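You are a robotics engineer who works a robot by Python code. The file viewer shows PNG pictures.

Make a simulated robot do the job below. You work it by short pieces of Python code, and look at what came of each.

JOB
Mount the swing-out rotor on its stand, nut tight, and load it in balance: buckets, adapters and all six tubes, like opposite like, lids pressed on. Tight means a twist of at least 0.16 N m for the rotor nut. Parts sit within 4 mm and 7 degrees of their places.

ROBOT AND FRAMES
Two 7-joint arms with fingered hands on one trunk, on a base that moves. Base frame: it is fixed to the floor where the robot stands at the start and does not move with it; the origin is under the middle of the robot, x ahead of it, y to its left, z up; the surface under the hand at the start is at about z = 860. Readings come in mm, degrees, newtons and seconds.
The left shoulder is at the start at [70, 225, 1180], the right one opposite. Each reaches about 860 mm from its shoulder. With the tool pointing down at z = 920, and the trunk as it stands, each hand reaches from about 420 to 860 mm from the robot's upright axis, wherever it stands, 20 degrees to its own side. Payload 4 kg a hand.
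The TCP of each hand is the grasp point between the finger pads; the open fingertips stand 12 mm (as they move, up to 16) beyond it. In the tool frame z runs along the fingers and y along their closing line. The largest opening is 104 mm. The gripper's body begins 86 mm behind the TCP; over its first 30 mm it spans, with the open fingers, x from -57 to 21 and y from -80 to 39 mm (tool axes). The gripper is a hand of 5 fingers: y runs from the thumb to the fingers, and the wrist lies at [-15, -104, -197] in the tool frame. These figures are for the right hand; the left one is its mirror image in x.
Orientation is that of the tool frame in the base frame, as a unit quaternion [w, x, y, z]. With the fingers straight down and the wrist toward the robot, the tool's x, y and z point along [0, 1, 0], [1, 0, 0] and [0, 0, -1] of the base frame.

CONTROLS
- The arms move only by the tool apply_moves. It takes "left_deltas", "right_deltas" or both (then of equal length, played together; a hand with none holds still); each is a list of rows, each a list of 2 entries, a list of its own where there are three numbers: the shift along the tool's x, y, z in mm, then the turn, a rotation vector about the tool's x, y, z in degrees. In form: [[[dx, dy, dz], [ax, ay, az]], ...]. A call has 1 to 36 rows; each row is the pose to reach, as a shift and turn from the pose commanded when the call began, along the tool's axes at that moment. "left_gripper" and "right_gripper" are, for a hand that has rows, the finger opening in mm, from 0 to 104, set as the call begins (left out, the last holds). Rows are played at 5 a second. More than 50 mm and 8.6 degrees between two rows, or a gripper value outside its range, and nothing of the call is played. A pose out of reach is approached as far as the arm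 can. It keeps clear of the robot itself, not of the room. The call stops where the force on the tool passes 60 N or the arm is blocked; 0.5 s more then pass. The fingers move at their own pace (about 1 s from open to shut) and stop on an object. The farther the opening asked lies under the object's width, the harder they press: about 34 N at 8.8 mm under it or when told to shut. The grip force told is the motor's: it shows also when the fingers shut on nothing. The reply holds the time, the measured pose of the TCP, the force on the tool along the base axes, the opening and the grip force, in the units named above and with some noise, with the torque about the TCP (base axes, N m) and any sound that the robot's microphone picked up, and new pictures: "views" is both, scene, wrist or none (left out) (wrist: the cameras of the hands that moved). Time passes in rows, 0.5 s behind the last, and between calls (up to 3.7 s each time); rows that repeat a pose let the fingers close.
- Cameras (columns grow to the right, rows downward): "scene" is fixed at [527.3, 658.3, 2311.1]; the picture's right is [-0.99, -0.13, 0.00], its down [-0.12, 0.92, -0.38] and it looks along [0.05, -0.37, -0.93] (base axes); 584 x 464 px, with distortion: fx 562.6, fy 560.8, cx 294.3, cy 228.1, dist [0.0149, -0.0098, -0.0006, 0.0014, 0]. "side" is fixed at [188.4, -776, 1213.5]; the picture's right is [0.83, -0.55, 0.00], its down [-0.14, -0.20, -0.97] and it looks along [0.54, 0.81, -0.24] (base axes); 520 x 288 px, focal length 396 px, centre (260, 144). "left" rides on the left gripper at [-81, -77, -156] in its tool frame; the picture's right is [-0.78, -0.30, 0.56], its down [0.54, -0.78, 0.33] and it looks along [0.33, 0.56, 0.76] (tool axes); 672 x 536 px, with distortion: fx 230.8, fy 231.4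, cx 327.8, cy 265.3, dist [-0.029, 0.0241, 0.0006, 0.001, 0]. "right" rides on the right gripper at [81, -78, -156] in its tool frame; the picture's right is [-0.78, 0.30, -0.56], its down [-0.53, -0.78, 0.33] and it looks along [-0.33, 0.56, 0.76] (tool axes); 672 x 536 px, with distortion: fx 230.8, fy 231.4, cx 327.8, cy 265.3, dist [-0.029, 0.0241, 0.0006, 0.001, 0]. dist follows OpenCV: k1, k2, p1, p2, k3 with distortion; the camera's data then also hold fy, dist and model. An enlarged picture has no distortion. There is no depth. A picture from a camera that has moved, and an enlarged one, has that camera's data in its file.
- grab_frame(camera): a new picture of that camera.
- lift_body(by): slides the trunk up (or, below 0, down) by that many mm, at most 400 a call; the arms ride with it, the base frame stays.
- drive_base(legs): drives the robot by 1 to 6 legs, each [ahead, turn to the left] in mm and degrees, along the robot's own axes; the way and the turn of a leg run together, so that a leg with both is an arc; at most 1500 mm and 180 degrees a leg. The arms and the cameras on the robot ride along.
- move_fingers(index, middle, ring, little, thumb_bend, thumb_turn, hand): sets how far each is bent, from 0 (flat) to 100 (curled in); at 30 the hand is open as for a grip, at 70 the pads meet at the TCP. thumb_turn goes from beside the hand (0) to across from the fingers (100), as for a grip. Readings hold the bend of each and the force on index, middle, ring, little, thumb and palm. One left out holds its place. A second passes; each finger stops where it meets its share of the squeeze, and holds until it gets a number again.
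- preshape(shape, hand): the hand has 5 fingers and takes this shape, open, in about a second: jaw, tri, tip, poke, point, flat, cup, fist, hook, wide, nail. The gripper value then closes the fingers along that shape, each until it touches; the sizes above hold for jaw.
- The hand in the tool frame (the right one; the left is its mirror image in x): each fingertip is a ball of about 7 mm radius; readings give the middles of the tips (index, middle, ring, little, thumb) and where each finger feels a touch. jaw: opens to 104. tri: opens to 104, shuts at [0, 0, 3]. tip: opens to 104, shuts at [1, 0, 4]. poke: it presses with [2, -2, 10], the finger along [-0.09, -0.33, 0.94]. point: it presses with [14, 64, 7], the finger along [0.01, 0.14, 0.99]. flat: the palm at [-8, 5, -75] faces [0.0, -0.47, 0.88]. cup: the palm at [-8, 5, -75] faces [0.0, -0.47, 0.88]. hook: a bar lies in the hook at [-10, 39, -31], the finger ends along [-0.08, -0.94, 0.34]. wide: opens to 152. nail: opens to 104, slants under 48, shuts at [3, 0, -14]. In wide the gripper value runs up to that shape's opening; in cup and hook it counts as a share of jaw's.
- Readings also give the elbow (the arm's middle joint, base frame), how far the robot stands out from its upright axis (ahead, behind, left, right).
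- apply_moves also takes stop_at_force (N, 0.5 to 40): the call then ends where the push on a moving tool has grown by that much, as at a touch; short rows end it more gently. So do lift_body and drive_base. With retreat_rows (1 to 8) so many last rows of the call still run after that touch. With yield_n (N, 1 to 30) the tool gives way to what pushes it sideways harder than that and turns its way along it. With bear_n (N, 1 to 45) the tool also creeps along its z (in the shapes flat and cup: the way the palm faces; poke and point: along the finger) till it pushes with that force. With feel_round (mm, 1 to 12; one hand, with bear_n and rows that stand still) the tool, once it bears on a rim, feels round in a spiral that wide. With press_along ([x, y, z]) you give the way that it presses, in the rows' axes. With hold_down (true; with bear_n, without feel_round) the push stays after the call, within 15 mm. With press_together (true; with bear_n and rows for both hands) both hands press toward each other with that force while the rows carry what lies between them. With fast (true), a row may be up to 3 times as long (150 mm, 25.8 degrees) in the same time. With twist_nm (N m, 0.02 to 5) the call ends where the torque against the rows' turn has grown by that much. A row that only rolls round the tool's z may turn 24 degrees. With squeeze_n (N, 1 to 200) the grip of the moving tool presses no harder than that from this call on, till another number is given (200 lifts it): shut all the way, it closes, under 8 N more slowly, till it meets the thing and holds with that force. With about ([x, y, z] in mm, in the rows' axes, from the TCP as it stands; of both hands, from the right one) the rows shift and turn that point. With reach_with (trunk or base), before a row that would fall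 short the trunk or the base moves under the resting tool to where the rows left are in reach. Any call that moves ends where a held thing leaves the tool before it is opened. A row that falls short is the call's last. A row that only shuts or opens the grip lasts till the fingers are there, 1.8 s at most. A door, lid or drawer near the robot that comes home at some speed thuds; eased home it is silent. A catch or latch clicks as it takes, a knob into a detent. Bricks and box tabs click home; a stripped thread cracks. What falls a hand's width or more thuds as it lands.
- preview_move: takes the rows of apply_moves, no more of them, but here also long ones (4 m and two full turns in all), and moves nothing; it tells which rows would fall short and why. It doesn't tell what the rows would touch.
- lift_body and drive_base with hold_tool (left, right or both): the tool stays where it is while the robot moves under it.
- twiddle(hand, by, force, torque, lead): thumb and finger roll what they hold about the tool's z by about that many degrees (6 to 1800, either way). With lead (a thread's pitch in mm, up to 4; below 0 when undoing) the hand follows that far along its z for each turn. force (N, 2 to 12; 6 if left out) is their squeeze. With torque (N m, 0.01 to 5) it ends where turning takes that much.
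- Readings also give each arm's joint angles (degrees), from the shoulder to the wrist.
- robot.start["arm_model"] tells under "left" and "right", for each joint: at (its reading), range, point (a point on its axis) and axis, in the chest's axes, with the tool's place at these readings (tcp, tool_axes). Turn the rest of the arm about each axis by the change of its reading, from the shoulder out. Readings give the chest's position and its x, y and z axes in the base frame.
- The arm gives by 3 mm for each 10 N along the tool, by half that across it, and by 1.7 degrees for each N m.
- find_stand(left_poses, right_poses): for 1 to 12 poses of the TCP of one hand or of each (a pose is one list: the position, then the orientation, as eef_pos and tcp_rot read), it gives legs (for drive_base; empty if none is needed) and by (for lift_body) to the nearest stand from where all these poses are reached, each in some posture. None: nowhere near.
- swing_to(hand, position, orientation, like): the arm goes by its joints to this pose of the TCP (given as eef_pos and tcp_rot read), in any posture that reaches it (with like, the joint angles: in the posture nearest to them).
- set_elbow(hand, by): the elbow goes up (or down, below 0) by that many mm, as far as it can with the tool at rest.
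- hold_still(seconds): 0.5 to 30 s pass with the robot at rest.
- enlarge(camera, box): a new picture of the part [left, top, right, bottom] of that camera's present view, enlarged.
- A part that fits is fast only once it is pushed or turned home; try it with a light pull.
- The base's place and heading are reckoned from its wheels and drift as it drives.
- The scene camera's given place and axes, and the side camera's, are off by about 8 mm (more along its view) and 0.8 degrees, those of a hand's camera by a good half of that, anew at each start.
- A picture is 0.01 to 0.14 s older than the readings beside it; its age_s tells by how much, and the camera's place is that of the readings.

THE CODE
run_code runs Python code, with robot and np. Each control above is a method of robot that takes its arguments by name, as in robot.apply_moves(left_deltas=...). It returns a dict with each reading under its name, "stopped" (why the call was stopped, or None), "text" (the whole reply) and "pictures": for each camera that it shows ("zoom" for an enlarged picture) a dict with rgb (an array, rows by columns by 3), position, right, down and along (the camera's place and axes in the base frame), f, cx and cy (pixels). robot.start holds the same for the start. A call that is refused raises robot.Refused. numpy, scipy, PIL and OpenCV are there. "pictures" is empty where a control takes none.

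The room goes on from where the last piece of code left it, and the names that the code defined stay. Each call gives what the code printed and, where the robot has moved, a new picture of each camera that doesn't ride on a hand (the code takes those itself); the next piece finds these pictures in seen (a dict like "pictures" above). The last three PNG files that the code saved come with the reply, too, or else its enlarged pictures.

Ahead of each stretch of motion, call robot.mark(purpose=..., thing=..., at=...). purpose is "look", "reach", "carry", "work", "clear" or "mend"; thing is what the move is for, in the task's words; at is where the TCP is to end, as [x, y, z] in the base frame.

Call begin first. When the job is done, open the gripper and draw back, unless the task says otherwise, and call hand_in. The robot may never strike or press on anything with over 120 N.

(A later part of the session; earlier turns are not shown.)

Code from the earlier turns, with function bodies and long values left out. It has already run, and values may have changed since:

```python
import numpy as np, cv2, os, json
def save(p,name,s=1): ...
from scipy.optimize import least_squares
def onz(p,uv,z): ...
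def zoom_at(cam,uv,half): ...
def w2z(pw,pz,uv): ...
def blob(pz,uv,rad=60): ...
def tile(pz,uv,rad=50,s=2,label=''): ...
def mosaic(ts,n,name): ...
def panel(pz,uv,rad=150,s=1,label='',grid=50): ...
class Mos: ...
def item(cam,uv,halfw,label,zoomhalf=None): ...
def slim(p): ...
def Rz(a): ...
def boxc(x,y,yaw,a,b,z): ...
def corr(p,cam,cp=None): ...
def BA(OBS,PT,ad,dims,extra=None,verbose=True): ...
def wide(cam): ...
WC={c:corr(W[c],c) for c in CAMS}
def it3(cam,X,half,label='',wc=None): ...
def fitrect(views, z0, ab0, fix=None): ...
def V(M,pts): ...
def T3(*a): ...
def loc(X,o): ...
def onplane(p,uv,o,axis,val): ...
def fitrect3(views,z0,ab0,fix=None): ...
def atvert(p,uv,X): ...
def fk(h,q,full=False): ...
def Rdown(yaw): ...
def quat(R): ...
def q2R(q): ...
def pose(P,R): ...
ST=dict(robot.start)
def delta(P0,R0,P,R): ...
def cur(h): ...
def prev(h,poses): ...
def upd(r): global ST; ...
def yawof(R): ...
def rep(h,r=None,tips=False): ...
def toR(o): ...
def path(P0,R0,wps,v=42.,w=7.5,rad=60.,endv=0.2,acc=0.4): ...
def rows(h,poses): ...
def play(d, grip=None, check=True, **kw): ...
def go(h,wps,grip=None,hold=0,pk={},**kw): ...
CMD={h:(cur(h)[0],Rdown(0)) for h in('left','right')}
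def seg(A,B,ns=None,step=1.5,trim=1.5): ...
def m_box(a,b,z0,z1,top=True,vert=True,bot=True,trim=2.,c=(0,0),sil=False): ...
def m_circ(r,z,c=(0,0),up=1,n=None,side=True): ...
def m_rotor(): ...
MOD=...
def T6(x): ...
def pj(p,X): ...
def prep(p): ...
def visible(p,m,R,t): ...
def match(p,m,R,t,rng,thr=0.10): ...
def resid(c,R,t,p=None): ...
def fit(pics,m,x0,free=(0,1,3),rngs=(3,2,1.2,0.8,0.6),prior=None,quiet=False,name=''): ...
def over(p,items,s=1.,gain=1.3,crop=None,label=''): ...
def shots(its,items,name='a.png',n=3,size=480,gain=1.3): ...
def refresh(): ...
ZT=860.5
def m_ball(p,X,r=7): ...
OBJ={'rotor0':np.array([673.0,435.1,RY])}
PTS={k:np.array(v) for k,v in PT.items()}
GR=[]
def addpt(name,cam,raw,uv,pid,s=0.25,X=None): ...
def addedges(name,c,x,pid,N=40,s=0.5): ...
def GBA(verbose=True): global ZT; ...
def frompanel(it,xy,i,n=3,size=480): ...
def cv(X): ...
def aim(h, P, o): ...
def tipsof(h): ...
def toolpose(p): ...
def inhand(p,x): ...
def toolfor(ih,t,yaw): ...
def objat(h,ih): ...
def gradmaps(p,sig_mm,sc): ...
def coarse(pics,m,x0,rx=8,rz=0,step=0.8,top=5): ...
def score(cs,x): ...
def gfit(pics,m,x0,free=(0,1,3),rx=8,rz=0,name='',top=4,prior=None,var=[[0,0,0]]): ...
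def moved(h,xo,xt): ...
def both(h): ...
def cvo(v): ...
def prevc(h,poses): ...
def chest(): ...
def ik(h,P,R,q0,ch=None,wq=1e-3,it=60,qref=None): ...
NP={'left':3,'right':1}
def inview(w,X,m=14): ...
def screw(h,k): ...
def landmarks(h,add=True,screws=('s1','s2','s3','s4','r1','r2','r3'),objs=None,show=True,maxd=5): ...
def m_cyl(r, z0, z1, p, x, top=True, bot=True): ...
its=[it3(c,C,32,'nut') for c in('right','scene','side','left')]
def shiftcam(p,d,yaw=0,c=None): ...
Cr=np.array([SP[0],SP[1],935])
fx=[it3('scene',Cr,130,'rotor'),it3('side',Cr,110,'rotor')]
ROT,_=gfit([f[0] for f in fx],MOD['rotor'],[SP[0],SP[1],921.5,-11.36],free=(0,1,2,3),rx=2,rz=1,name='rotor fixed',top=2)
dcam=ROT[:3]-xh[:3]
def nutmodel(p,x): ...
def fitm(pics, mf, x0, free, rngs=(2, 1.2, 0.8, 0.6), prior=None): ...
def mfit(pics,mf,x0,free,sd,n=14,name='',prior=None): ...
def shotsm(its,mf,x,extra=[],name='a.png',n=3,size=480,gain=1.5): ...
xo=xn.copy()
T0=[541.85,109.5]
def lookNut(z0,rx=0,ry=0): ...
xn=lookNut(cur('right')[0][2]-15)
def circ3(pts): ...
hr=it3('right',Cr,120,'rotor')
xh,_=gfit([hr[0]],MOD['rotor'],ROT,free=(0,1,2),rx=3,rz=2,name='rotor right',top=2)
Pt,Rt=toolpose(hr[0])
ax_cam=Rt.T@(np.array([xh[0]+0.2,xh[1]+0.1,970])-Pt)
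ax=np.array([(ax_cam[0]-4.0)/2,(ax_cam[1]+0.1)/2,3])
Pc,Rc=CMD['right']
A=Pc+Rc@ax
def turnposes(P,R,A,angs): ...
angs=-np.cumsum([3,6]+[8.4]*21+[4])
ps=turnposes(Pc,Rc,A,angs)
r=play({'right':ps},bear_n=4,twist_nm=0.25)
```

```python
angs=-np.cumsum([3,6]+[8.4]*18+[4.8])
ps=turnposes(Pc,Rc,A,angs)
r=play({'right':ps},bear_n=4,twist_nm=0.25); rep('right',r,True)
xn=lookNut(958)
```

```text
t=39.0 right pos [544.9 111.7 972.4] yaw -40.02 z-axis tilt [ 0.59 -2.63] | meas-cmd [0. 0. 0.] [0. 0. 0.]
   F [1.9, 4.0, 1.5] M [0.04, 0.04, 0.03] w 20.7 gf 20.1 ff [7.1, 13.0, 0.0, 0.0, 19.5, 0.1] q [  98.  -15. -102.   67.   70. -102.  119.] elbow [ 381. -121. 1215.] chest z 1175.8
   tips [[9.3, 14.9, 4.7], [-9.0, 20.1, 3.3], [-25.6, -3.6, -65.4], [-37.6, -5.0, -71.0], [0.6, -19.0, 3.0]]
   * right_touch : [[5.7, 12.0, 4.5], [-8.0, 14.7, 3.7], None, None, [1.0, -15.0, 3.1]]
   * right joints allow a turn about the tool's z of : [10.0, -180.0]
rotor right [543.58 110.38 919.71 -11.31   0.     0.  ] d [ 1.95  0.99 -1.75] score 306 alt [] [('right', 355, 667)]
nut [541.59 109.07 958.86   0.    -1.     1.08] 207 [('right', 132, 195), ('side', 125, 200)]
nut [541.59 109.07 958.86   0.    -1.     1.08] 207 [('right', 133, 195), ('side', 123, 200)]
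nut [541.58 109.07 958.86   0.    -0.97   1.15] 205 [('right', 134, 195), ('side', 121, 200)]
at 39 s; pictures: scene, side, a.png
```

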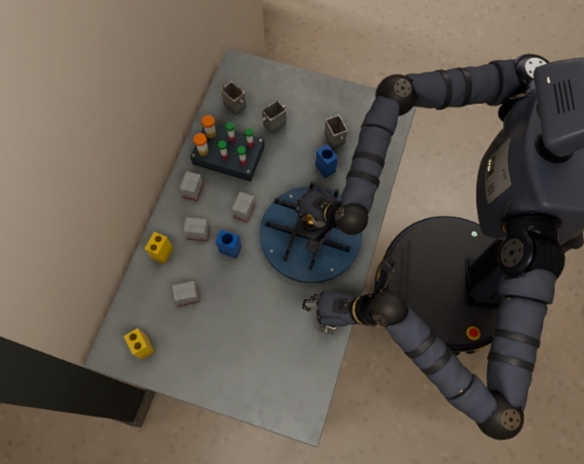

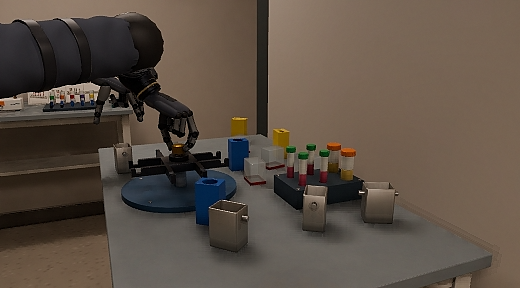

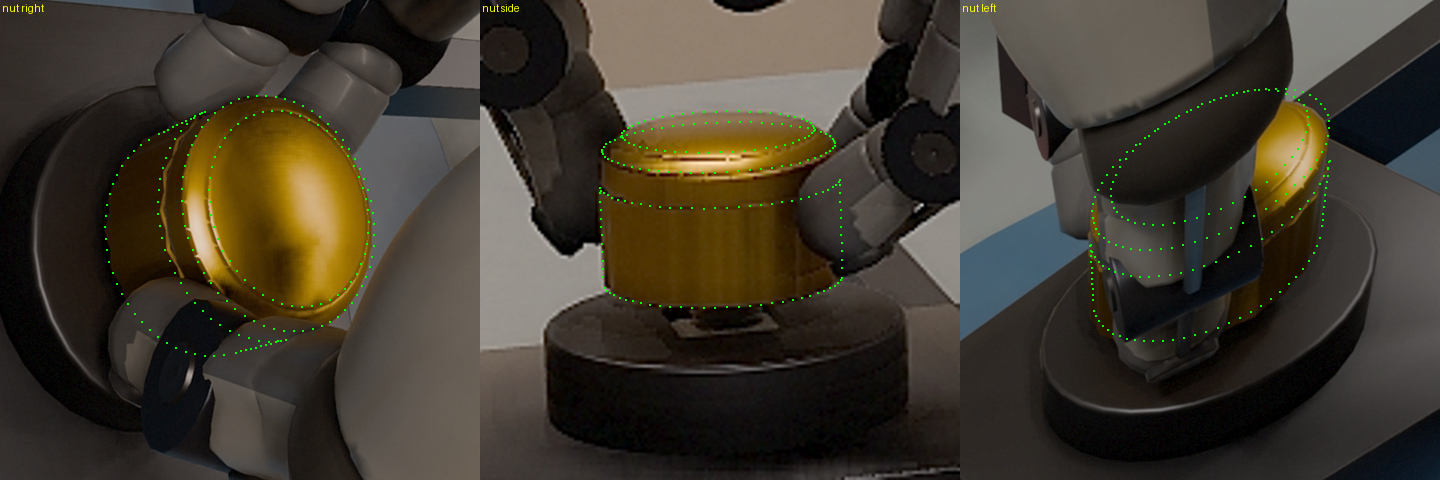

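```python
HROT=ROT[2]-ZT; OBJ['rotorM']=np.array([ROT[0],ROT[1],ROT[3]]); print(HROT)
def addrotor(p,pid,N=60,s=0.6,x0=None):
    x,cs=gfit([p],MOD['rotor'],x0 if x0 is not None else [*OBJ['rotorM'][:2],ZT+HROT,OBJ['rotorM'][2]],free=(0,1,2,3) if pid else (0,1,3),rx=3,rz=2 if pid else 0,top=2,name='rotor '+p['cam'])
    n=len(GR); addedges('rotorM',cs[0],x,pid,N,s)
    if len(GR)>n: GR[-1]['X']=GR[-1]['X']+[0,0,HROT]
    return x
addrotor(fx[0][0],None); addrotor(fx[1][0],None)
addrotor(hr[0],('right',NP['right'],0)); NP['right']+=1
pid=landmarks('right',show=False); addrotor(it3('right',Cr,120)[0],pid)
GBA(); print(OBJ['rotorM']); refresh(); both('right'); save(WC['right'],'a.png')
```

```text
60.376822759551715
rotor scene [541.81 109.33 921.47 -11.3    0.     0.  ] d [ 0.17 -0.07  0.01] score 331 alt [] [('scene', 381, 816)]
rotor side [541.47 109.43 921.47 -11.34   0.     0.  ] d [-0.17  0.03 -0.03] score 431 alt [] [('side', 528, 848)]
rotor right [540.79 108.98 921.13 -11.3    0.     0.  ] d [-0.84 -0.42 -0.34  0.01] score 297 alt [] [('right', 354, 744)]
s1 10 [ -4.1 -10.9] False; s2 7 [ -2.8 -10.2] False; s3 40 [0.9 1.1] True; s4 40 [2.3 0.5] True; r1 40 [-0.1  5.2] False; r2 40 [-0.4  3.9] True; r3 40 [-2.6  4.6] False; 
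B1 [755.21 183.26 858.53 166.38   0.     0.  ] d [ 2.17  0.63 -2.56 -0.06] score 221 alt [] [('right', 232, 235)]
B2 [527.36 -88.83 861.13 130.97   0.     0.  ] d [ 4.05  7.41  0.04 -0.05] score 15 alt [12] [('right', 25, 321)]
rotor right [543.76 110.13 919.37 -11.24   0.     0.  ] d [ 2.13  0.74 -2.09  0.07] score 309 alt [] [('right', 358, 669)]
scene [ 4.57 -2.22  1.77 -0.93  0.3   0.26] [2.3  1.93 1.89 0.07 0.08 0.11]
side [ 0.29  0.16  3.04  0.14  0.22 -0.17] [1.88 1.81 1.01 0.02 0.12 0.04]
left [ 5.13 -4.1   0.59  0.21  0.17  0.26] [1.24 1.   1.59 0.09 0.07 0.1 ]
right [ 0.81 -0.28 -0.7  -0.3   0.01 -0.09] [1.16 0.82 1.44 0.08 0.07 0.1 ]
spin [542.37 109.13 964.88] [0.59 0.54 1.84] ZT 860.89 rms 0.40
('left', 0, 0) [ 0.44 -0.27 -0.25 -0.03  0.08  0.03]
('left', 1, 0) [-0.63  0.35  0.03  0.03 -0.09 -0.  ]
('left', 2, 0) [ 0.24  0.36 -0.85  0.01  0.02 -0.08]
('left', 3, 0) [ 0.13 -1.06  0.88 -0.03 -0.01  0.03]
('right', 0, 0) [ 0.35  0.7  -1.52 -0.    0.07 -0.  ]
('right', 1, 0) [ 0.22  0.34 -0.44 -0.03 -0.01 -0.  ]
('right', 2, 0) [-0.29  0.17  0.46  0.02  0.02  0.03]
('right', 3, 0) [ 0.54 -0.1  -0.05 -0.01 -0.01 -0.  ]
('right', 4, 0) [-0.91 -0.45  1.65 -0.02 -0.03 -0.03]
[542.1 109.1 -11.4]
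   cam-cmd [ 1.1  0.7 -1.8] read-cmd [0. 0. 0.]
at 39 s; pictures: a.png
```

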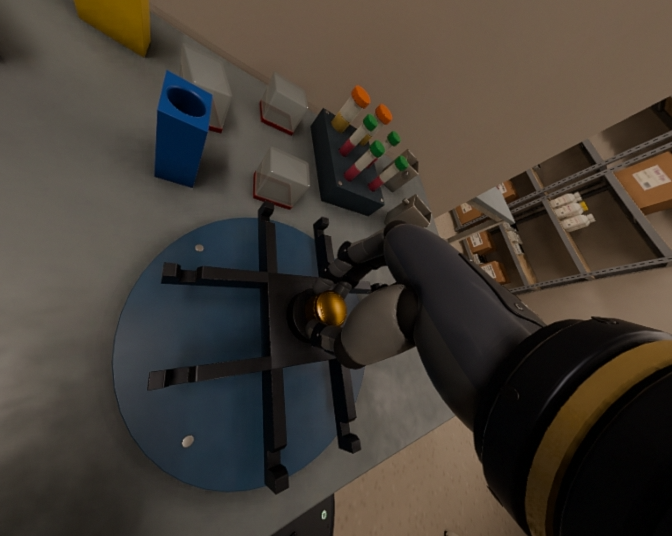

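```python
SP=PTS['spin'].copy(); T0=np.array([542.3,109.1])
robot.mark(purpose='reach',thing='rotor nut',at=[542,109,973])
Pc,Rc=CMD['right']
ps=[(Pc,Rc)]+path(Pc,Rc,[(Pc+[0,0,22],Rc),([*T0,1012],30)],rad=15)
r=play({'right':ps},{'right':60}); rep('right',r)
r=upd(robot.preshape(shape='tip',hand='right')); rep('right',r,True)
r=go('right',[([*T0,973],60)],grip=46,pk=dict(v=14,endv=0.15),hold=1); both('right'); print(ST['right_fingertips'])
refresh()
x=addrotor(it3('right',Cr,120)[0],('right',NP['right'],0)); NP['right']+=1
C=np.array([*T0,968])
its=[it3(c,C,36,'nut') for c in('right','side','left')]
shotsm(its,nutmodel,[*T0,958.6,0,0,0])
```

```text
t=44.0 right pos [ 542.4  107.5 1010.6] yaw 30.00 z-axis tilt [-0.13 -0.45] | meas-cmd [ 0.1 -1.6 -1.4] [-0.45  0.13 -0.  ]
   F [0.0, 0.5, -0.4] M [0.03, 0.03, 0.0] w 59.3 gf 0.1 ff [0.1, 0.1, 0.1, 0.0, 0.0, 0.0] q [ 96.  10. -91.  92.  64. -68.  58.] elbow [ 400. -258. 1210.] chest z 1178.6
   * right joints allow a turn about the tool's z of : [90.0, -110.0]
t=44.9 right pos [ 542.3  107.5 1010.6] yaw 29.84 z-axis tilt [-0.13 -0.45] | meas-cmd [ 0.  -1.6 -1.4] [-0.45  0.13 -0.16]
   F [-0.4, 0.3, -0.3] M [0.01, -0.03, -0.02] w 95.1 gf 0.1 ff [0.1, 0.1, 0.1, 0.0, 0.0, 0.1] q [ 96.  10. -91.  92.  64. -68.  59.] elbow [ 400. -258. 1210.] chest z 1178.6
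   tips [[0.5, 55.2, 3.5], [-9.3, -3.7, -43.0], [-24.5, -6.7, -55.2], [-37.7, -9.4, -62.3], [0.4, -59.1, 2.2]]
t=46.7 right pos [542.3 110.1 970.9] yaw 59.87 z-axis tilt [-0.14 -0.08] | meas-cmd [ 0.   1.  -2.1] [-0.08  0.14 -0.13]
   F [0.3, 0.4, -0.6] M [0.0, 0.03, 0.03] w 46.1 gf 0.0 ff [0.1, 0.1, 0.1, 0.0, 0.0, 0.0] q [ 88.  13. -89.  86.  78. -55.  17.] elbow [ 399. -279. 1169.] chest z 1178.6
   * right joints allow a turn about the tool's z of : [120.0, -80.0]
   cam-cmd [ 1.   1.3 -2.6] read-cmd [ 0.   1.  -2.1]
[[-0.6, 30.5, 3.4], [-8.6, -4.5, -47.4], [-24.5, -6.7, -55.2], [-35.7, -9.1, -61.8], [0.3, -31.0, 3.1]]
rotor right [542.54 109.38 920.81 -11.39   0.     0.  ] d [ 0.42  0.28 -0.46 -0.02] score 320 alt [] [('right', 368, 682)]
at 47 s; pictures: scene, side, a.png
```

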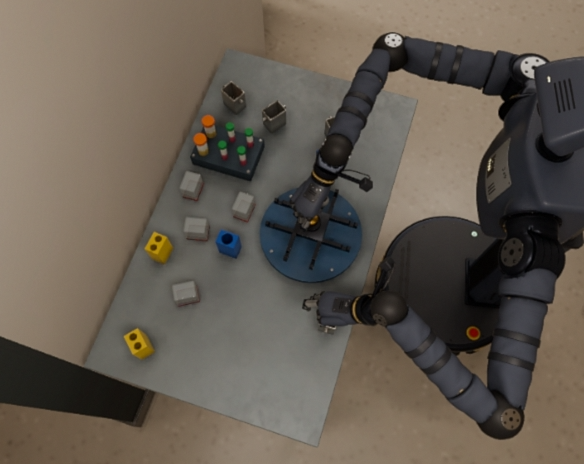

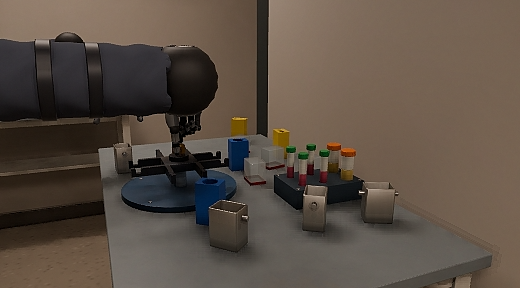

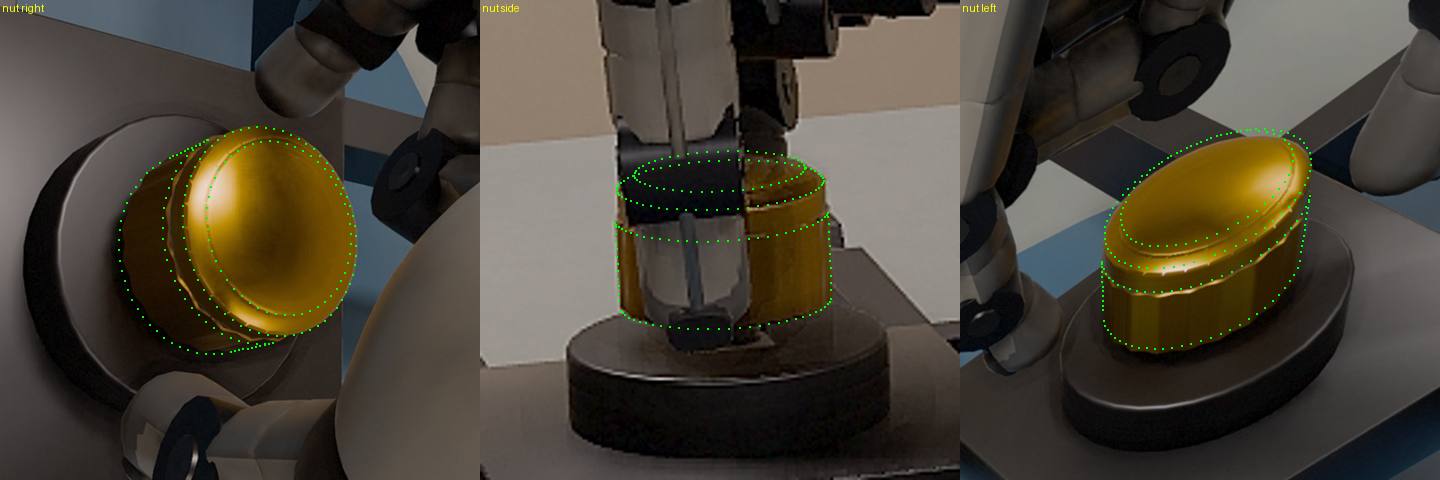

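```python
robot.mark(purpose='work',thing='rotor nut',at=[542,109,967])
r=upd(robot.twiddle(hand='right',by=1500,torque=0.25,lead=1.2)); CMD['right']=cur('right'); rep('right',r,True)
xn=lookNut(956)
```

```text
t=125.7 right pos [527.2 112.7 967.5] yaw 59.73 z-axis tilt [-0.69  0.07] | meas-cmd [0. 0. 0.] [0. 0. 0.]
   F [-0.2, -0.6, 0.4] M [0.0, -0.03, -0.02] w 37.8 gf 0.0 ff [0.1, 0.1, 0.0, 0.0, 0.1, 0.0] q [ 69.   9. -65.  90.  61. -74.  12.] elbow [ 379. -260. 1065.] chest z 1175.6
   tips [[-0.3, 26.7, 3.6], [-9.5, -2.8, -47.1], [-24.5, -6.7, -55.2], [-35.6, -9.1, -61.7], [0.1, -27.0, 3.3]]
   * left_mean force : [-0.04, 0.08, 0.22]
   * right_mean force : [-0.62, 0.75, -0.18]
   * fingers rolled : 1200.0
   * strokes : 27
rotor right [541.52 109.99 922.76 -11.31   0.     0.  ] d [-0.11  0.59  1.29] score 314 alt [] [('right', 390, 685)]
nut [541.56 109.58 954.43   0.     0.75   0.59] 100 [('right', 131, 195)]
nut [541.52 109.57 954.47   0.     0.74   0.64] 100 [('right', 129, 195)]
nut [541.53 109.57 954.47   0.     0.74   0.61] 100 [('right', 130, 195)]
at 126 s; pictures: scene, side, a.png
```

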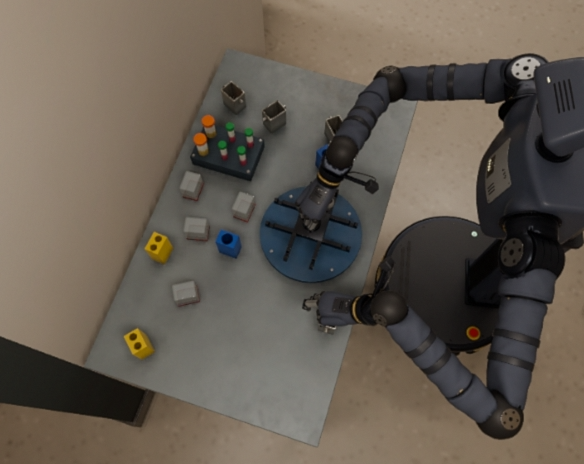

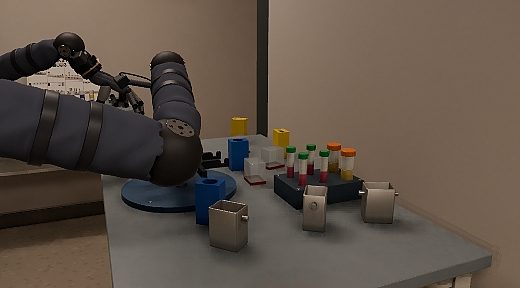

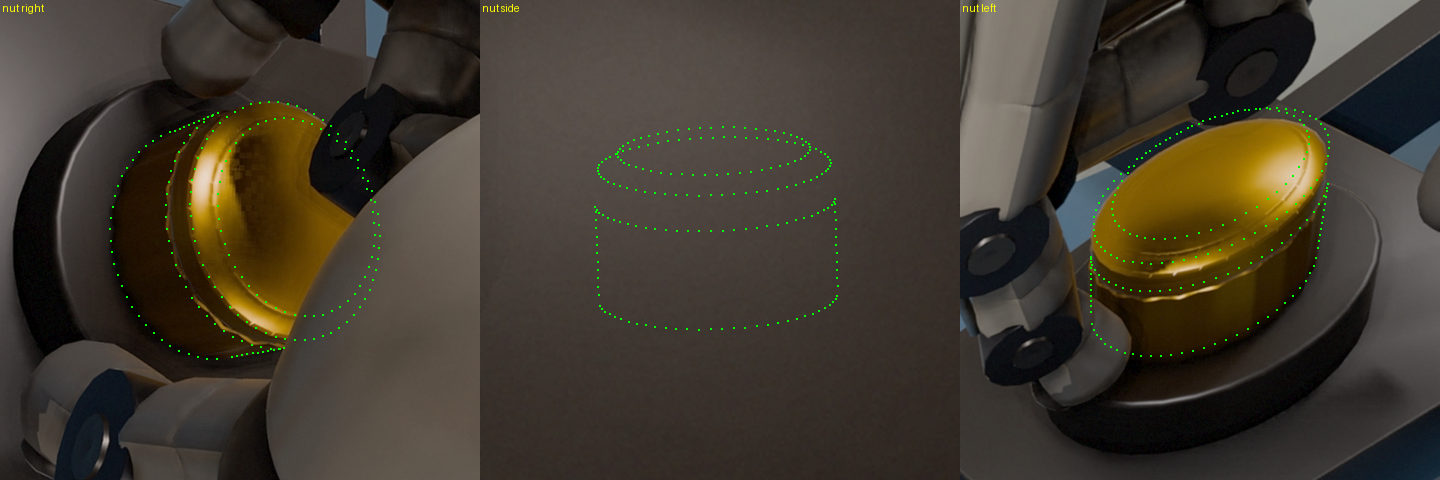

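```python
print(r['text'][-700:])
pl=it3('left',Cr,120,'rotor'); xl,_=gfit([pl[0]],MOD['rotor'],[*OBJ['rotorM'][:2],ZT+HROT,OBJ['rotorM'][2]],free=(0,1,2,3),rx=3,rz=2,top=2,name='rotor left')
hr=it3('right',Cr,120,'rotor'); xh,_=gfit([hr[0]],MOD['rotor'],[*OBJ['rotorM'][:2],ZT+HROT,OBJ['rotorM'][2]],free=(0,1,2,3),rx=3,rz=2,top=2,name='rotor right')
C=np.array([*T0,962]); its=[it3('right',C,30,'nut'),it3('left',C,30,'nut')]
for it,xx in zip(its,(xh,xl)):
    x=mfit([it[0]],nutmodel,[xx[0]+.2,xx[1]+.1,xx[2]+33,0,0,0],(2,),[1,1,1,0,0,0],name=it[3],n=5); print('gap',x[2]-xx[2]-32)
mosaic([over(it[0],[(m_circ(15.7,32,up=-1),xx),(m_circ(23.5,32),xx)],600/(2*it[2]),2.0,(it[1],it[2])).resize((600,600)) for it,xx in zip(its,(xh,xl))],2,'a.png')
```

```text
ight_moment: [0.0, -0.03, -0.02]
right_gripper_width: 37.8
right_gripper_force: 0.0
right_shape: tip
right_bend: [55.0, 93.0, 95.0, 96.0, 56.0, 100.0]
right_finger forces: [0.1, 0.1, 0.0, 0.0, 0.1, 0.0]
right_fingertips: [[-0.3, 26.7, 3.6], [-9.5, -2.8, -47.1], [-24.5, -6.7, -55.2], [-35.6, -9.1, -61.7], [0.1, -27.0, 3.3]]
right_joint angles: [68.8, 9.1, -64.7, 89.5, 60.6, -74.0, 11.9]
right_elbow: [378.6, -260.2, 1064.7]
trunk travel left (down, up): [-673.0, 267.0]
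robot x, y, heading: [-1.2, -2.7, 0.2]
stands out: [594.0, 270.0, 622.0, 329.0]
chest position: [0.3, -0.0, 1175.6]
chest axes: [[1.0, 0.0, -0.0002], [0.0, 1.0, -0.0002], [0.0002, 0.0002, 1.0]]
fingers rolled: 1200.0
strokes: 27
rotor left [541.89 109.15 920.11 -11.35   0.     0.  ] d [-0.24  0.05 -1.17  0.02] score 288 alt [] [('left', 350, 766)]
rotor right [541.51 109.99 922.79 -11.32   0.     0.  ] d [-0.62  0.89  1.52  0.05] score 314 alt [] [('right', 390, 685)]
nut right [541.71 110.09 955.79   0.     0.     0.  ] 90 [('right', 127, 194)]
nut right [541.71 110.09 955.79   0.     0.     0.  ] 90 [('right', 127, 194)]
nut right [541.71 110.09 955.79   0.     0.     0.  ] 90 [('right', 127, 194)]
gap 1.0006698661945848
nut left [542.09 109.25 952.38   0.     0.     0.  ] 122 [('left', 155, 197)]
nut left [542.09 109.25 952.38   0.     0.     0.  ] 122 [('left', 155, 197)]
nut left [542.09 109.25 952.38   0.     0.     0.  ] 122 [('left', 155, 197)]
gap 0.27800408202324434
at 126 s; pictures: a.png
```

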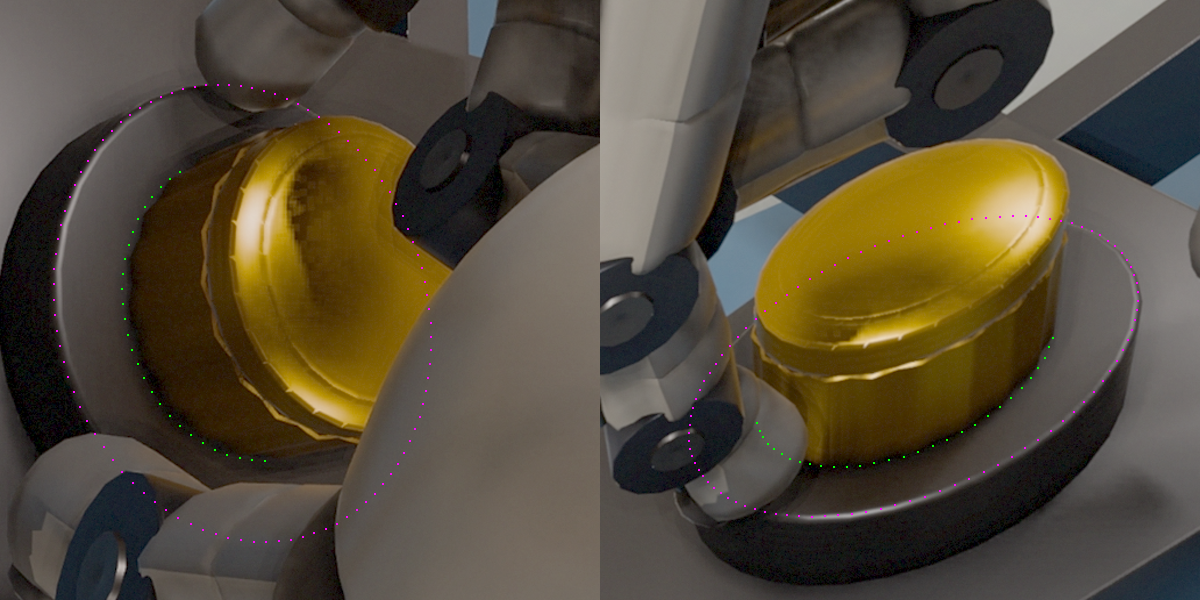

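```python
Pt=toolpose(hr[0])[0]-(xh[:3]-[*OBJ['rotorM'][:2],ZT+HROT]); print(Pt,cur('right')[0])
CMD['right']=((Pt+cur('right')[0])/2,cur('right')[1])
robot.mark(purpose='reach',thing='rotor nut',at=[542,109,968])
r=go('right',[([*T0,968.5],75),([*T0,968.5],110)],grip=46,hold=1,pk=dict(v=10,rad=4)); both('right')
refresh()
hr=it3('right',Cr,120,'rotor'); xh=addrotor(hr[0],('right',NP['right'],0)); NP['right']+=1
Pt,Rt=toolpose(hr[0]); print('axis in tool',Rt.T@(np.array([xh[0]+.2,xh[1]+.1,xh[2]+32])-Pt))
```

```text
[527.9 112.5 966.8] [527.2 112.7 967.5]
t=127.9 right pos [543.  109.4 967.8] yaw 109.92 z-axis tilt [0.05 0.36] | meas-cmd [ 0.7  0.3 -0.7] [ 0.36 -0.05 -0.08]
   F [0.5, 0.9, 0.0] M [-0.03, -0.01, -0.04] w 44.9 gf 0.1 ff [0.1, 0.1, 0.1, 0.0, 0.0, 0.0] q [ 73.   0. -59.  60.  90. -85. -56.] elbow [ 389. -208. 1090.] chest z 1175.6
   * right joints allow a turn about the tool's z of : [170.0, -30.0]
   cam-cmd [ 0.7 -0.9 -0.2] read-cmd [ 0.7  0.3 -0.7]
rotor right [542.59 108.37 920.92 -11.31   0.     0.  ] d [ 0.46 -0.73 -0.35  0.06] score 292 alt [] [('right', 369, 663)]
axis in tool [ 0.2  0.3 15.4]
at 128 s; pictures: scene, side, 346_zoom.png
```

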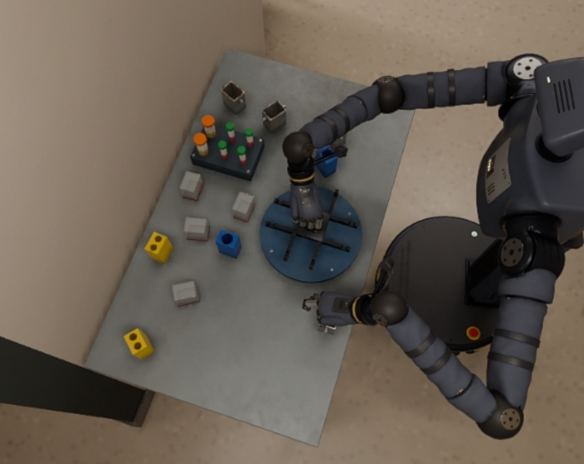

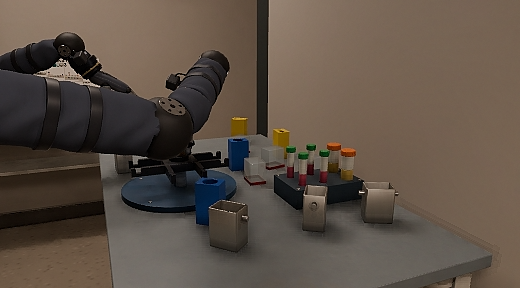

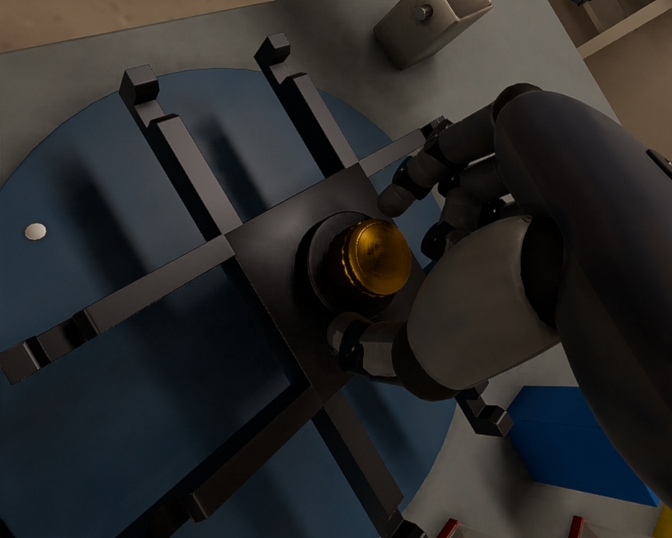

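```python
robot.mark(purpose='work',thing='rotor nut',at=[542,109,968])
Pc,Rc=CMD['right']
r=play({'right':[(Pc,Rc)]*3},{'right':10},squeeze_n=22); rep('right',r,True)
angs=-np.cumsum([3]+[6]*24)
ps=turnposes(Pc,Rc,Pc,angs)
r=play({'right':ps},twist_nm=0.25); rep('right',r,True)
```

```text
t=129.6 right pos [544.2 108.6 968. ] yaw 109.59 z-axis tilt [0.17 0.38] | meas-cmd [ 1.9 -0.5 -0.5] [ 0.38 -0.17 -0.42]
   F [1.7, 1.5, 0.1] M [0.06, 0.03, -0.09] w 23.5 gf 22.3 ff [21.1, 0.0, 0.1, 0.0, 20.6, 0.1] q [ 73.   0. -59.  60.  90. -85. -56.] elbow [ 389. -208. 1090.] chest z 1175.6
   tips [[2.6, 19.1, 4.1], [-9.1, -2.9, -56.7], [-25.6, -6.3, -63.9], [-35.7, -5.3, -68.8], [0.0, -20.2, 3.6]]
   * left_mean force : [0.11, -0.07, 0.09]
   * right_mean force : [0.53, 0.8, 0.16]
   * right_touch : [[2.1, 16.0, 4.1], None, None, None, [2.0, -15.1, 2.8]]
   * right joints allow a turn about the tool's z of : [170.0, -30.0]
t=131.3 right pos [536.4 109.8 968.4] yaw 86.22 z-axis tilt [-0.22  0.24] | meas-cmd [0. 0. 0.] [0. 0. 0.]
   F [-2.5, -1.5, -0.3] M [0.01, 0.02, 0.23] w 22.2 gf 22.1 ff [22.0, 0.0, 0.0, 0.0, 22.0, 0.0] q [ 70.   6. -62.  76.  79. -75. -25.] elbow [ 383. -246. 1076.] chest z 1177.9
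   tips [[0.1, 17.5, 3.9], [-8.4, -2.0, -59.3], [-25.1, -4.0, -65.8], [-37.6, -4.6, -70.9], [0.0, -20.2, 3.6]]
   STOPPED: stopped in row 6 (right hand): the torque grew by the amount asked; the commanded pose is now the measured one
   * right_touch : [[-1.7, 15.2, 4.1], None, None, None, [-0.6, -15.7, 3.6]]
   * right joints allow a turn about the tool's z of : [150.0, -60.0]
   * stopped in row 6 (right hand) : the torque grew by the amount asked; the commanded pose is now the measured one
at 131 s; pictures: scene, side
```

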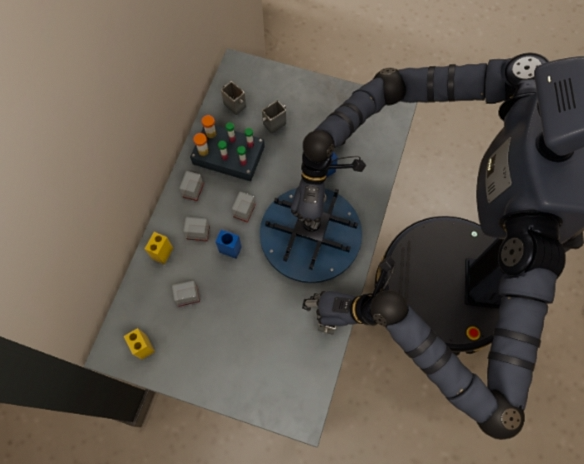

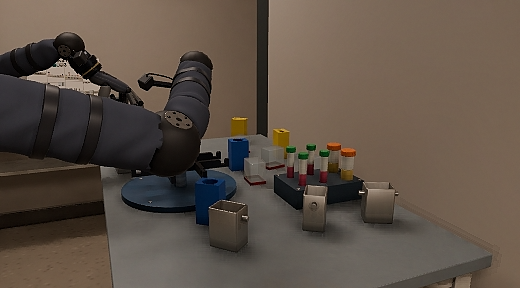

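```python
def nutgap():
    refresh()
    RM=[*OBJ['rotorM'][:2],ZT+HROT,OBJ['rotorM'][2]]
    pl=it3('left',Cr,120,'rotor'); xl,_=gfit([pl[0]],MOD['rotor'],RM,free=(0,1,2,3),rx=3,rz=2,top=2,name='rotor left')
    hr=it3('right',Cr,120,'rotor'); xh,_=gfit([hr[0]],MOD['rotor'],RM,free=(0,1,2,3),rx=4,rz=2,top=2,name='rotor right')
    Pt,Rt=toolpose(hr[0]); print('axis in tool',Rt.T@(np.array([xh[0]+.2,xh[1]+.1,xh[2]+32])-Pt))
    C=np.array([*T0,962]); its=[it3('right',C,30,'nut'),it3('left',C,30,'nut')]
    for it,xx in zip(its,(xh,xl)):
        x=mfit([it[0]],nutmodel,[xx[0]+.2,xx[1]+.1,xx[2]+33,0,0,0],(2,),[1,1,1,0,0,0],name=it[3],n=1); print('gap',x[2]-xx[2]-32)
    mosaic([over(it[0],[(m_circ(15.7,32,up=-1),xx),(m_circ(23.5,32),xx)],500/(2*it[2]),2.0,(it[1],it[2])).resize((500,500)) for it,xx in zip(its,(xh,xl))],2,'a.png')
nutgap()
```

```text
rotor left [539.51 108.85 919.84 -11.4    0.     0.  ] d [-2.62 -0.25 -1.43 -0.02] score 299 alt [] [('left', 356, 767)]
rotor right [541.38 109.56 920.73 -11.41   0.     0.  ] d [-0.75  0.46 -0.55 -0.04] score 360 alt [] [('right', 417, 751)]
axis in tool [-4.9 -1.3 14.5]
nut right [541.58 109.66 953.31   0.     0.     0.  ] 99 [('right', 120, 194)]
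gap 0.5840952517810365
nut left [539.71 108.95 952.09   0.     0.     0.  ] 95 [('left', 127, 197)]
gap 0.24804955485285518
at 131 s; pictures: a.png
```

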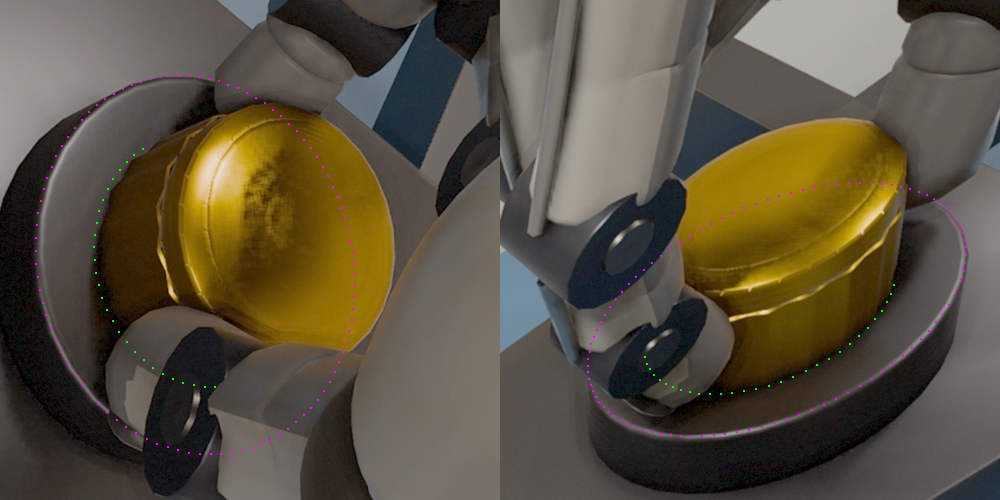

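```python
Pc,Rc=CMD['right']; A=Pc+Rc@np.array([-3.5,-0.8,3])
ps=turnposes(Pc,Rc,A,-np.array([1.5,3,4.5,6,7.5,9,10.5]))
r=play({'right':ps},twist_nm=0.07); rep('right',r,True)
```

```text
t=133.5 right pos [532.7 119.3 971. ] yaw 75.63 z-axis tilt [-0.14  0.71] | meas-cmd [-3.94  8.89  2.6 ] [ 0.44 -0.03 -0.08]
   F [-7.7, 12.0, 0.1] M [0.04, 0.02, -0.01] w 8.5 gf 2.1 ff [3.4, 0.0, 0.0, 0.0, 10.8, 0.1] q [ 69.   8. -63.  82.  72. -72. -10.] elbow [ 382. -251. 1072.] chest z 1178.3
   tips [[1.0, 11.1, 4.5], [-9.4, -3.3, -56.6], [-25.2, -4.5, -63.7], [-36.3, -6.6, -68.3], [7.9, 2.5, -3.3]]
   * right_touch : [[-1.6, 6.2, 4.5], None, None, None, [1.9, -0.9, -0.5]]
   * right joints allow a turn about the tool's z of : [140.0, -70.0]
at 133 s; pictures: scene, side
```

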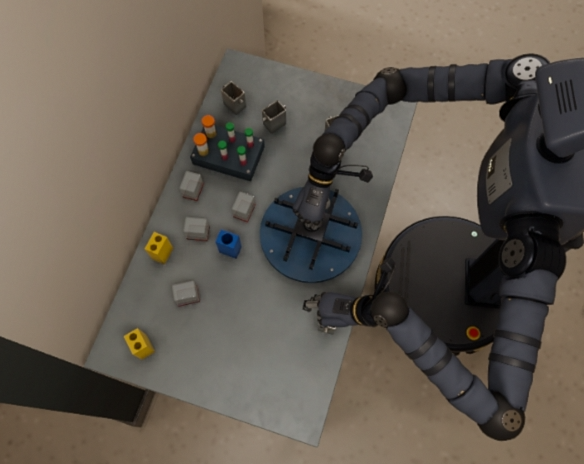

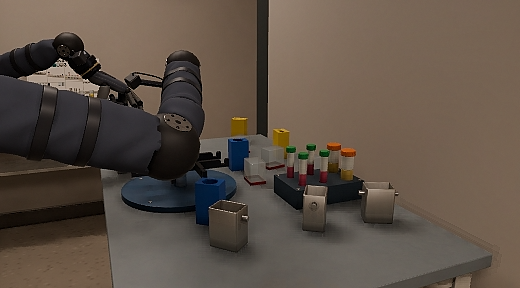

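```python
robot.mark(purpose='mend',thing='rotor nut',at=[542,109,968])
Pm,Rm=cur('right'); Pc,Rc=CMD['right']
away=Pm+np.array([-7,5,0.])
ps=[(Pm+[0,0,-1],Rc),(away,Rc)]+path(away,Rc,[(away+[0,0,25],Rc),([*T0,1010],90)],rad=12,v=20)
r=play({'right':ps},squeeze_n=200); rep('right',r,True); both('right')
r=upd(robot.preshape(shape='tri',hand='right')); rep('right',r,True)
```

```text
t=134.5 right pos [526.5 125.3 973.2] yaw 75.41 z-axis tilt [-0.04  0.58] | meas-cmd [0. 0. 0.] [0. 0. 0.]
   F [-4.6, 2.3, 2.8] M [-0.04, 0.05, -0.12] w 10.6 gf 0.0 ff [0.0, 0.0, 0.1, 0.0, 5.5, 0.1] q [ 70.   6. -63.  82.  71. -73.  -8.] elbow [ 383. -244. 1072.] chest z 1178.3
   tips [[0.3, 12.3, 4.1], [-7.4, -4.1, -48.1], [-25.7, -6.9, -56.5], [-35.8, -8.2, -62.2], [0.9, -15.5, 4.4]]
   STOPPED: stopped in row 3 (right hand): the held thing left the tool; the commanded pose is now the measured one
   * right_touch : [None, None, None, None, [-3.2, -15.2, 5.2]]
   * right joints allow a turn about the tool's z of : [130.0, -70.0]
   * stopped in row 3 (right hand) : the held thing left the tool; the commanded pose is now the measured one
   cam-cmd [0.3 0.7 1. ] read-cmd [0. 0. 0.]
t=135.4 right pos [530.  123.3 971.9] yaw 75.29 z-axis tilt [-0.05  0.47] | meas-cmd [ 3.5 -2.  -1.3] [-0.11  0.02 -0.11]
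   F [-0.1, 0.1, 0.0] M [0.02, -0.01, 0.0] w 94.3 gf 0.2 ff [0.0, 0.0, 0.0, 0.1, 0.0, 0.0] q [ 70.   7. -63.  82.  71. -73.  -9.] elbow [ 381. -245. 1073.] chest z 1178.7
   tips [[8.5, 55.9, 4.5], [-10.1, 53.7, 3.8], [-25.7, -6.9, -56.5], [-35.8, -8.2, -62.2], [-0.2, -58.3, 1.5]]
at 135 s; pictures: scene, side
```

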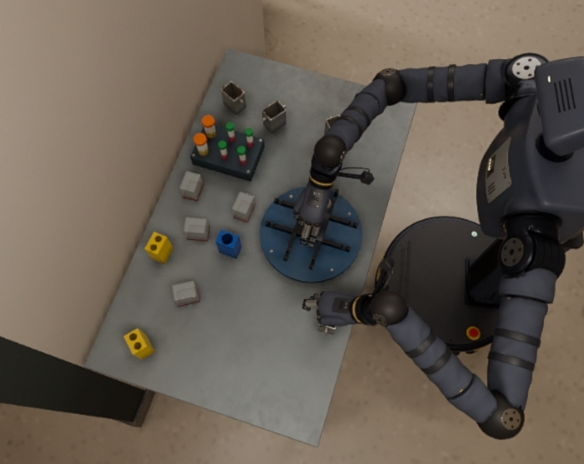

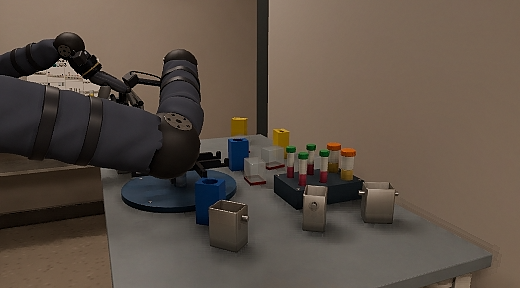

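```python
CMD['right']=cur('right')
r=go('right',[([*T0,968.5],75)],grip=50,hold=1,pk=dict(v=10)); both('right')
nutgap()
```

```text
t=137.2 right pos [542.7 110.4 968.9] yaw 75.07 z-axis tilt [0.01 0.11] | meas-cmd [0.4 1.3 0.4] [ 0.11 -0.01  0.07]
   F [-0.8, 0.0, 0.2] M [-0.04, -0.03, -0.02] w 46.6 gf 0.0 ff [0.0, 0.0, 0.0, 0.1, 0.0, 0.0] q [ 70.   8. -63.  81.  72. -73. -11.] elbow [ 383. -255. 1073.] chest z 1178.7
   * right joints allow a turn about the tool's z of : [140.0, -70.0]
   cam-cmd [ 1.   0.3 -1.6] read-cmd [0.4 1.3 0.4]
rotor left [539.61 108.77 919.83 -11.4    0.     0.  ] d [-2.52 -0.33 -1.44 -0.03] score 312 alt [] [('left', 372, 767)]
rotor right [542.51 108.44 920.03 -11.41   0.     0.  ] d [ 0.38 -0.66 -1.24 -0.03] score 376 alt [] [('right', 426, 730)]
axis in tool [ 0.4 -1.  14.9]
nut right [542.71 108.54 952.53   0.     0.     0.  ] 125 [('right', 147, 194)]
gap 0.5008399097949905
nut left [539.81 108.87 952.12   0.     0.     0.  ] 113 [('left', 148, 197)]
gap 0.29062891943885916
at 137 s; pictures: scene, side, a.png
```

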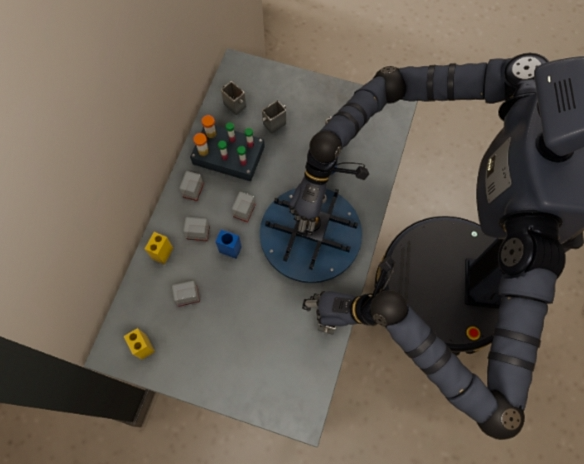

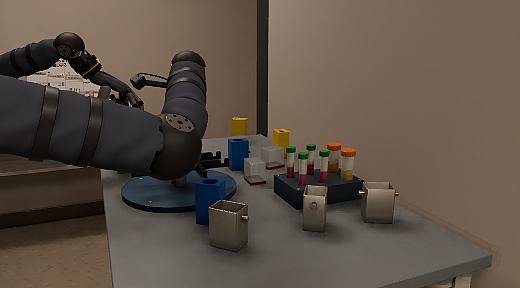

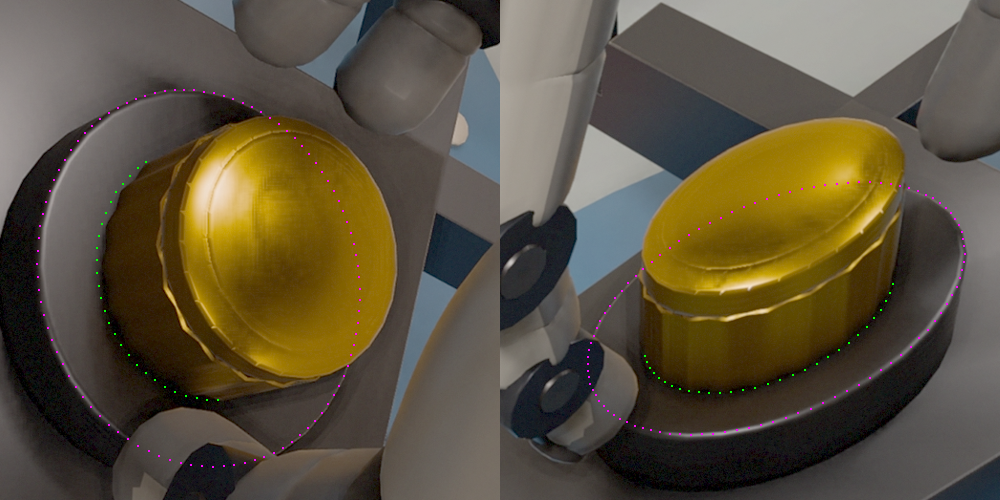

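```python
robot.mark(purpose='work',thing='rotor nut',at=[542,109,968])
KN0=it3('left',[*T0,962],22)
Pc,Rc=CMD['right']; Pc=Pc+Rc@[0.3,-0.7,0]
r=play({'right':[(Pc,Rc)]*4},{'right':8}); rep('right',r,True)
if not r['stopped']:
    ps=turnposes(Pc,Rc,Pc,-np.cumsum([2]+[3.5]*16))
    r=play({'right':ps},twist_nm=0.27); rep('right',r,True)
refresh(); KN1=it3('left',[*T0,962],22)
shots([KN0,KN1],[],n=2,size=500,gain=1.8)
```

```text
t=139.1 right pos [541.9 107.8 966.9] yaw 75.18 z-axis tilt [0.13 0.1 ] | meas-cmd [ 0.07 -0.7  -1.6 ] [ 0.1  -0.13  0.18]
   F [1.5, -1.2, 0.7] M [0.01, -0.02, 0.06] w 20.5 gf 28.7 ff [11.1, 12.1, 0.1, 0.1, 23.4, 0.0] q [ 70.   8. -63.  81.  72. -73. -11.] elbow [ 382. -259. 1073.] chest z 1178.7
   tips [[10.2, 19.4, 3.7], [-8.8, 19.4, 3.3], [-24.9, -5.1, -64.7], [-36.4, -6.6, -70.1], [0.2, -18.8, 2.9]]
   * left_mean force : [0.03, 0.05, 0.09]
   * right_mean force : [0.43, -1.19, 0.08]
   * right_touch : [[7.4, 15.5, 3.4], [-6.7, 15.5, 4.3], None, None, [0.0, -14.7, 2.8]]
   * right joints allow a turn about the tool's z of : [140.0, -70.0]
t=141.7 right pos [545.  106.9 968.1] yaw 55.09 z-axis tilt [0.4  0.12] | meas-cmd [0. 0. 0.] [0. 0. 0.]
   F [2.8, -1.8, -0.4] M [0.03, -0.01, 0.32] w 19.7 gf 34.1 ff [23.4, 14.5, 0.1, 0.0, 33.3, 0.0] q [ 69.   9. -64.  88.  57. -74.  15.] elbow [ 377. -259. 1065.] chest z 1178.6
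   tips [[5.9, 20.1, 4.4], [-9.7, 15.8, 2.9], [-24.8, -5.9, -66.0], [-38.1, -5.2, -71.6], [-2.1, -18.9, 1.8]]
   STOPPED: stopped in row 7 (right hand): the torque grew by the amount asked; the commanded pose is now the measured one
   * right_touch : [[4.7, 17.2, 3.5], [-7.0, 13.3, 6.2], None, None, [-0.3, -15.4, 1.6]]
   * right joints allow a turn about the tool's z of : [120.0, -90.0]
   * stopped in row 7 (right hand) : the torque grew by the amount asked; the commanded pose is now the measured one
at 142 s; pictures: scene, side, a.png
```

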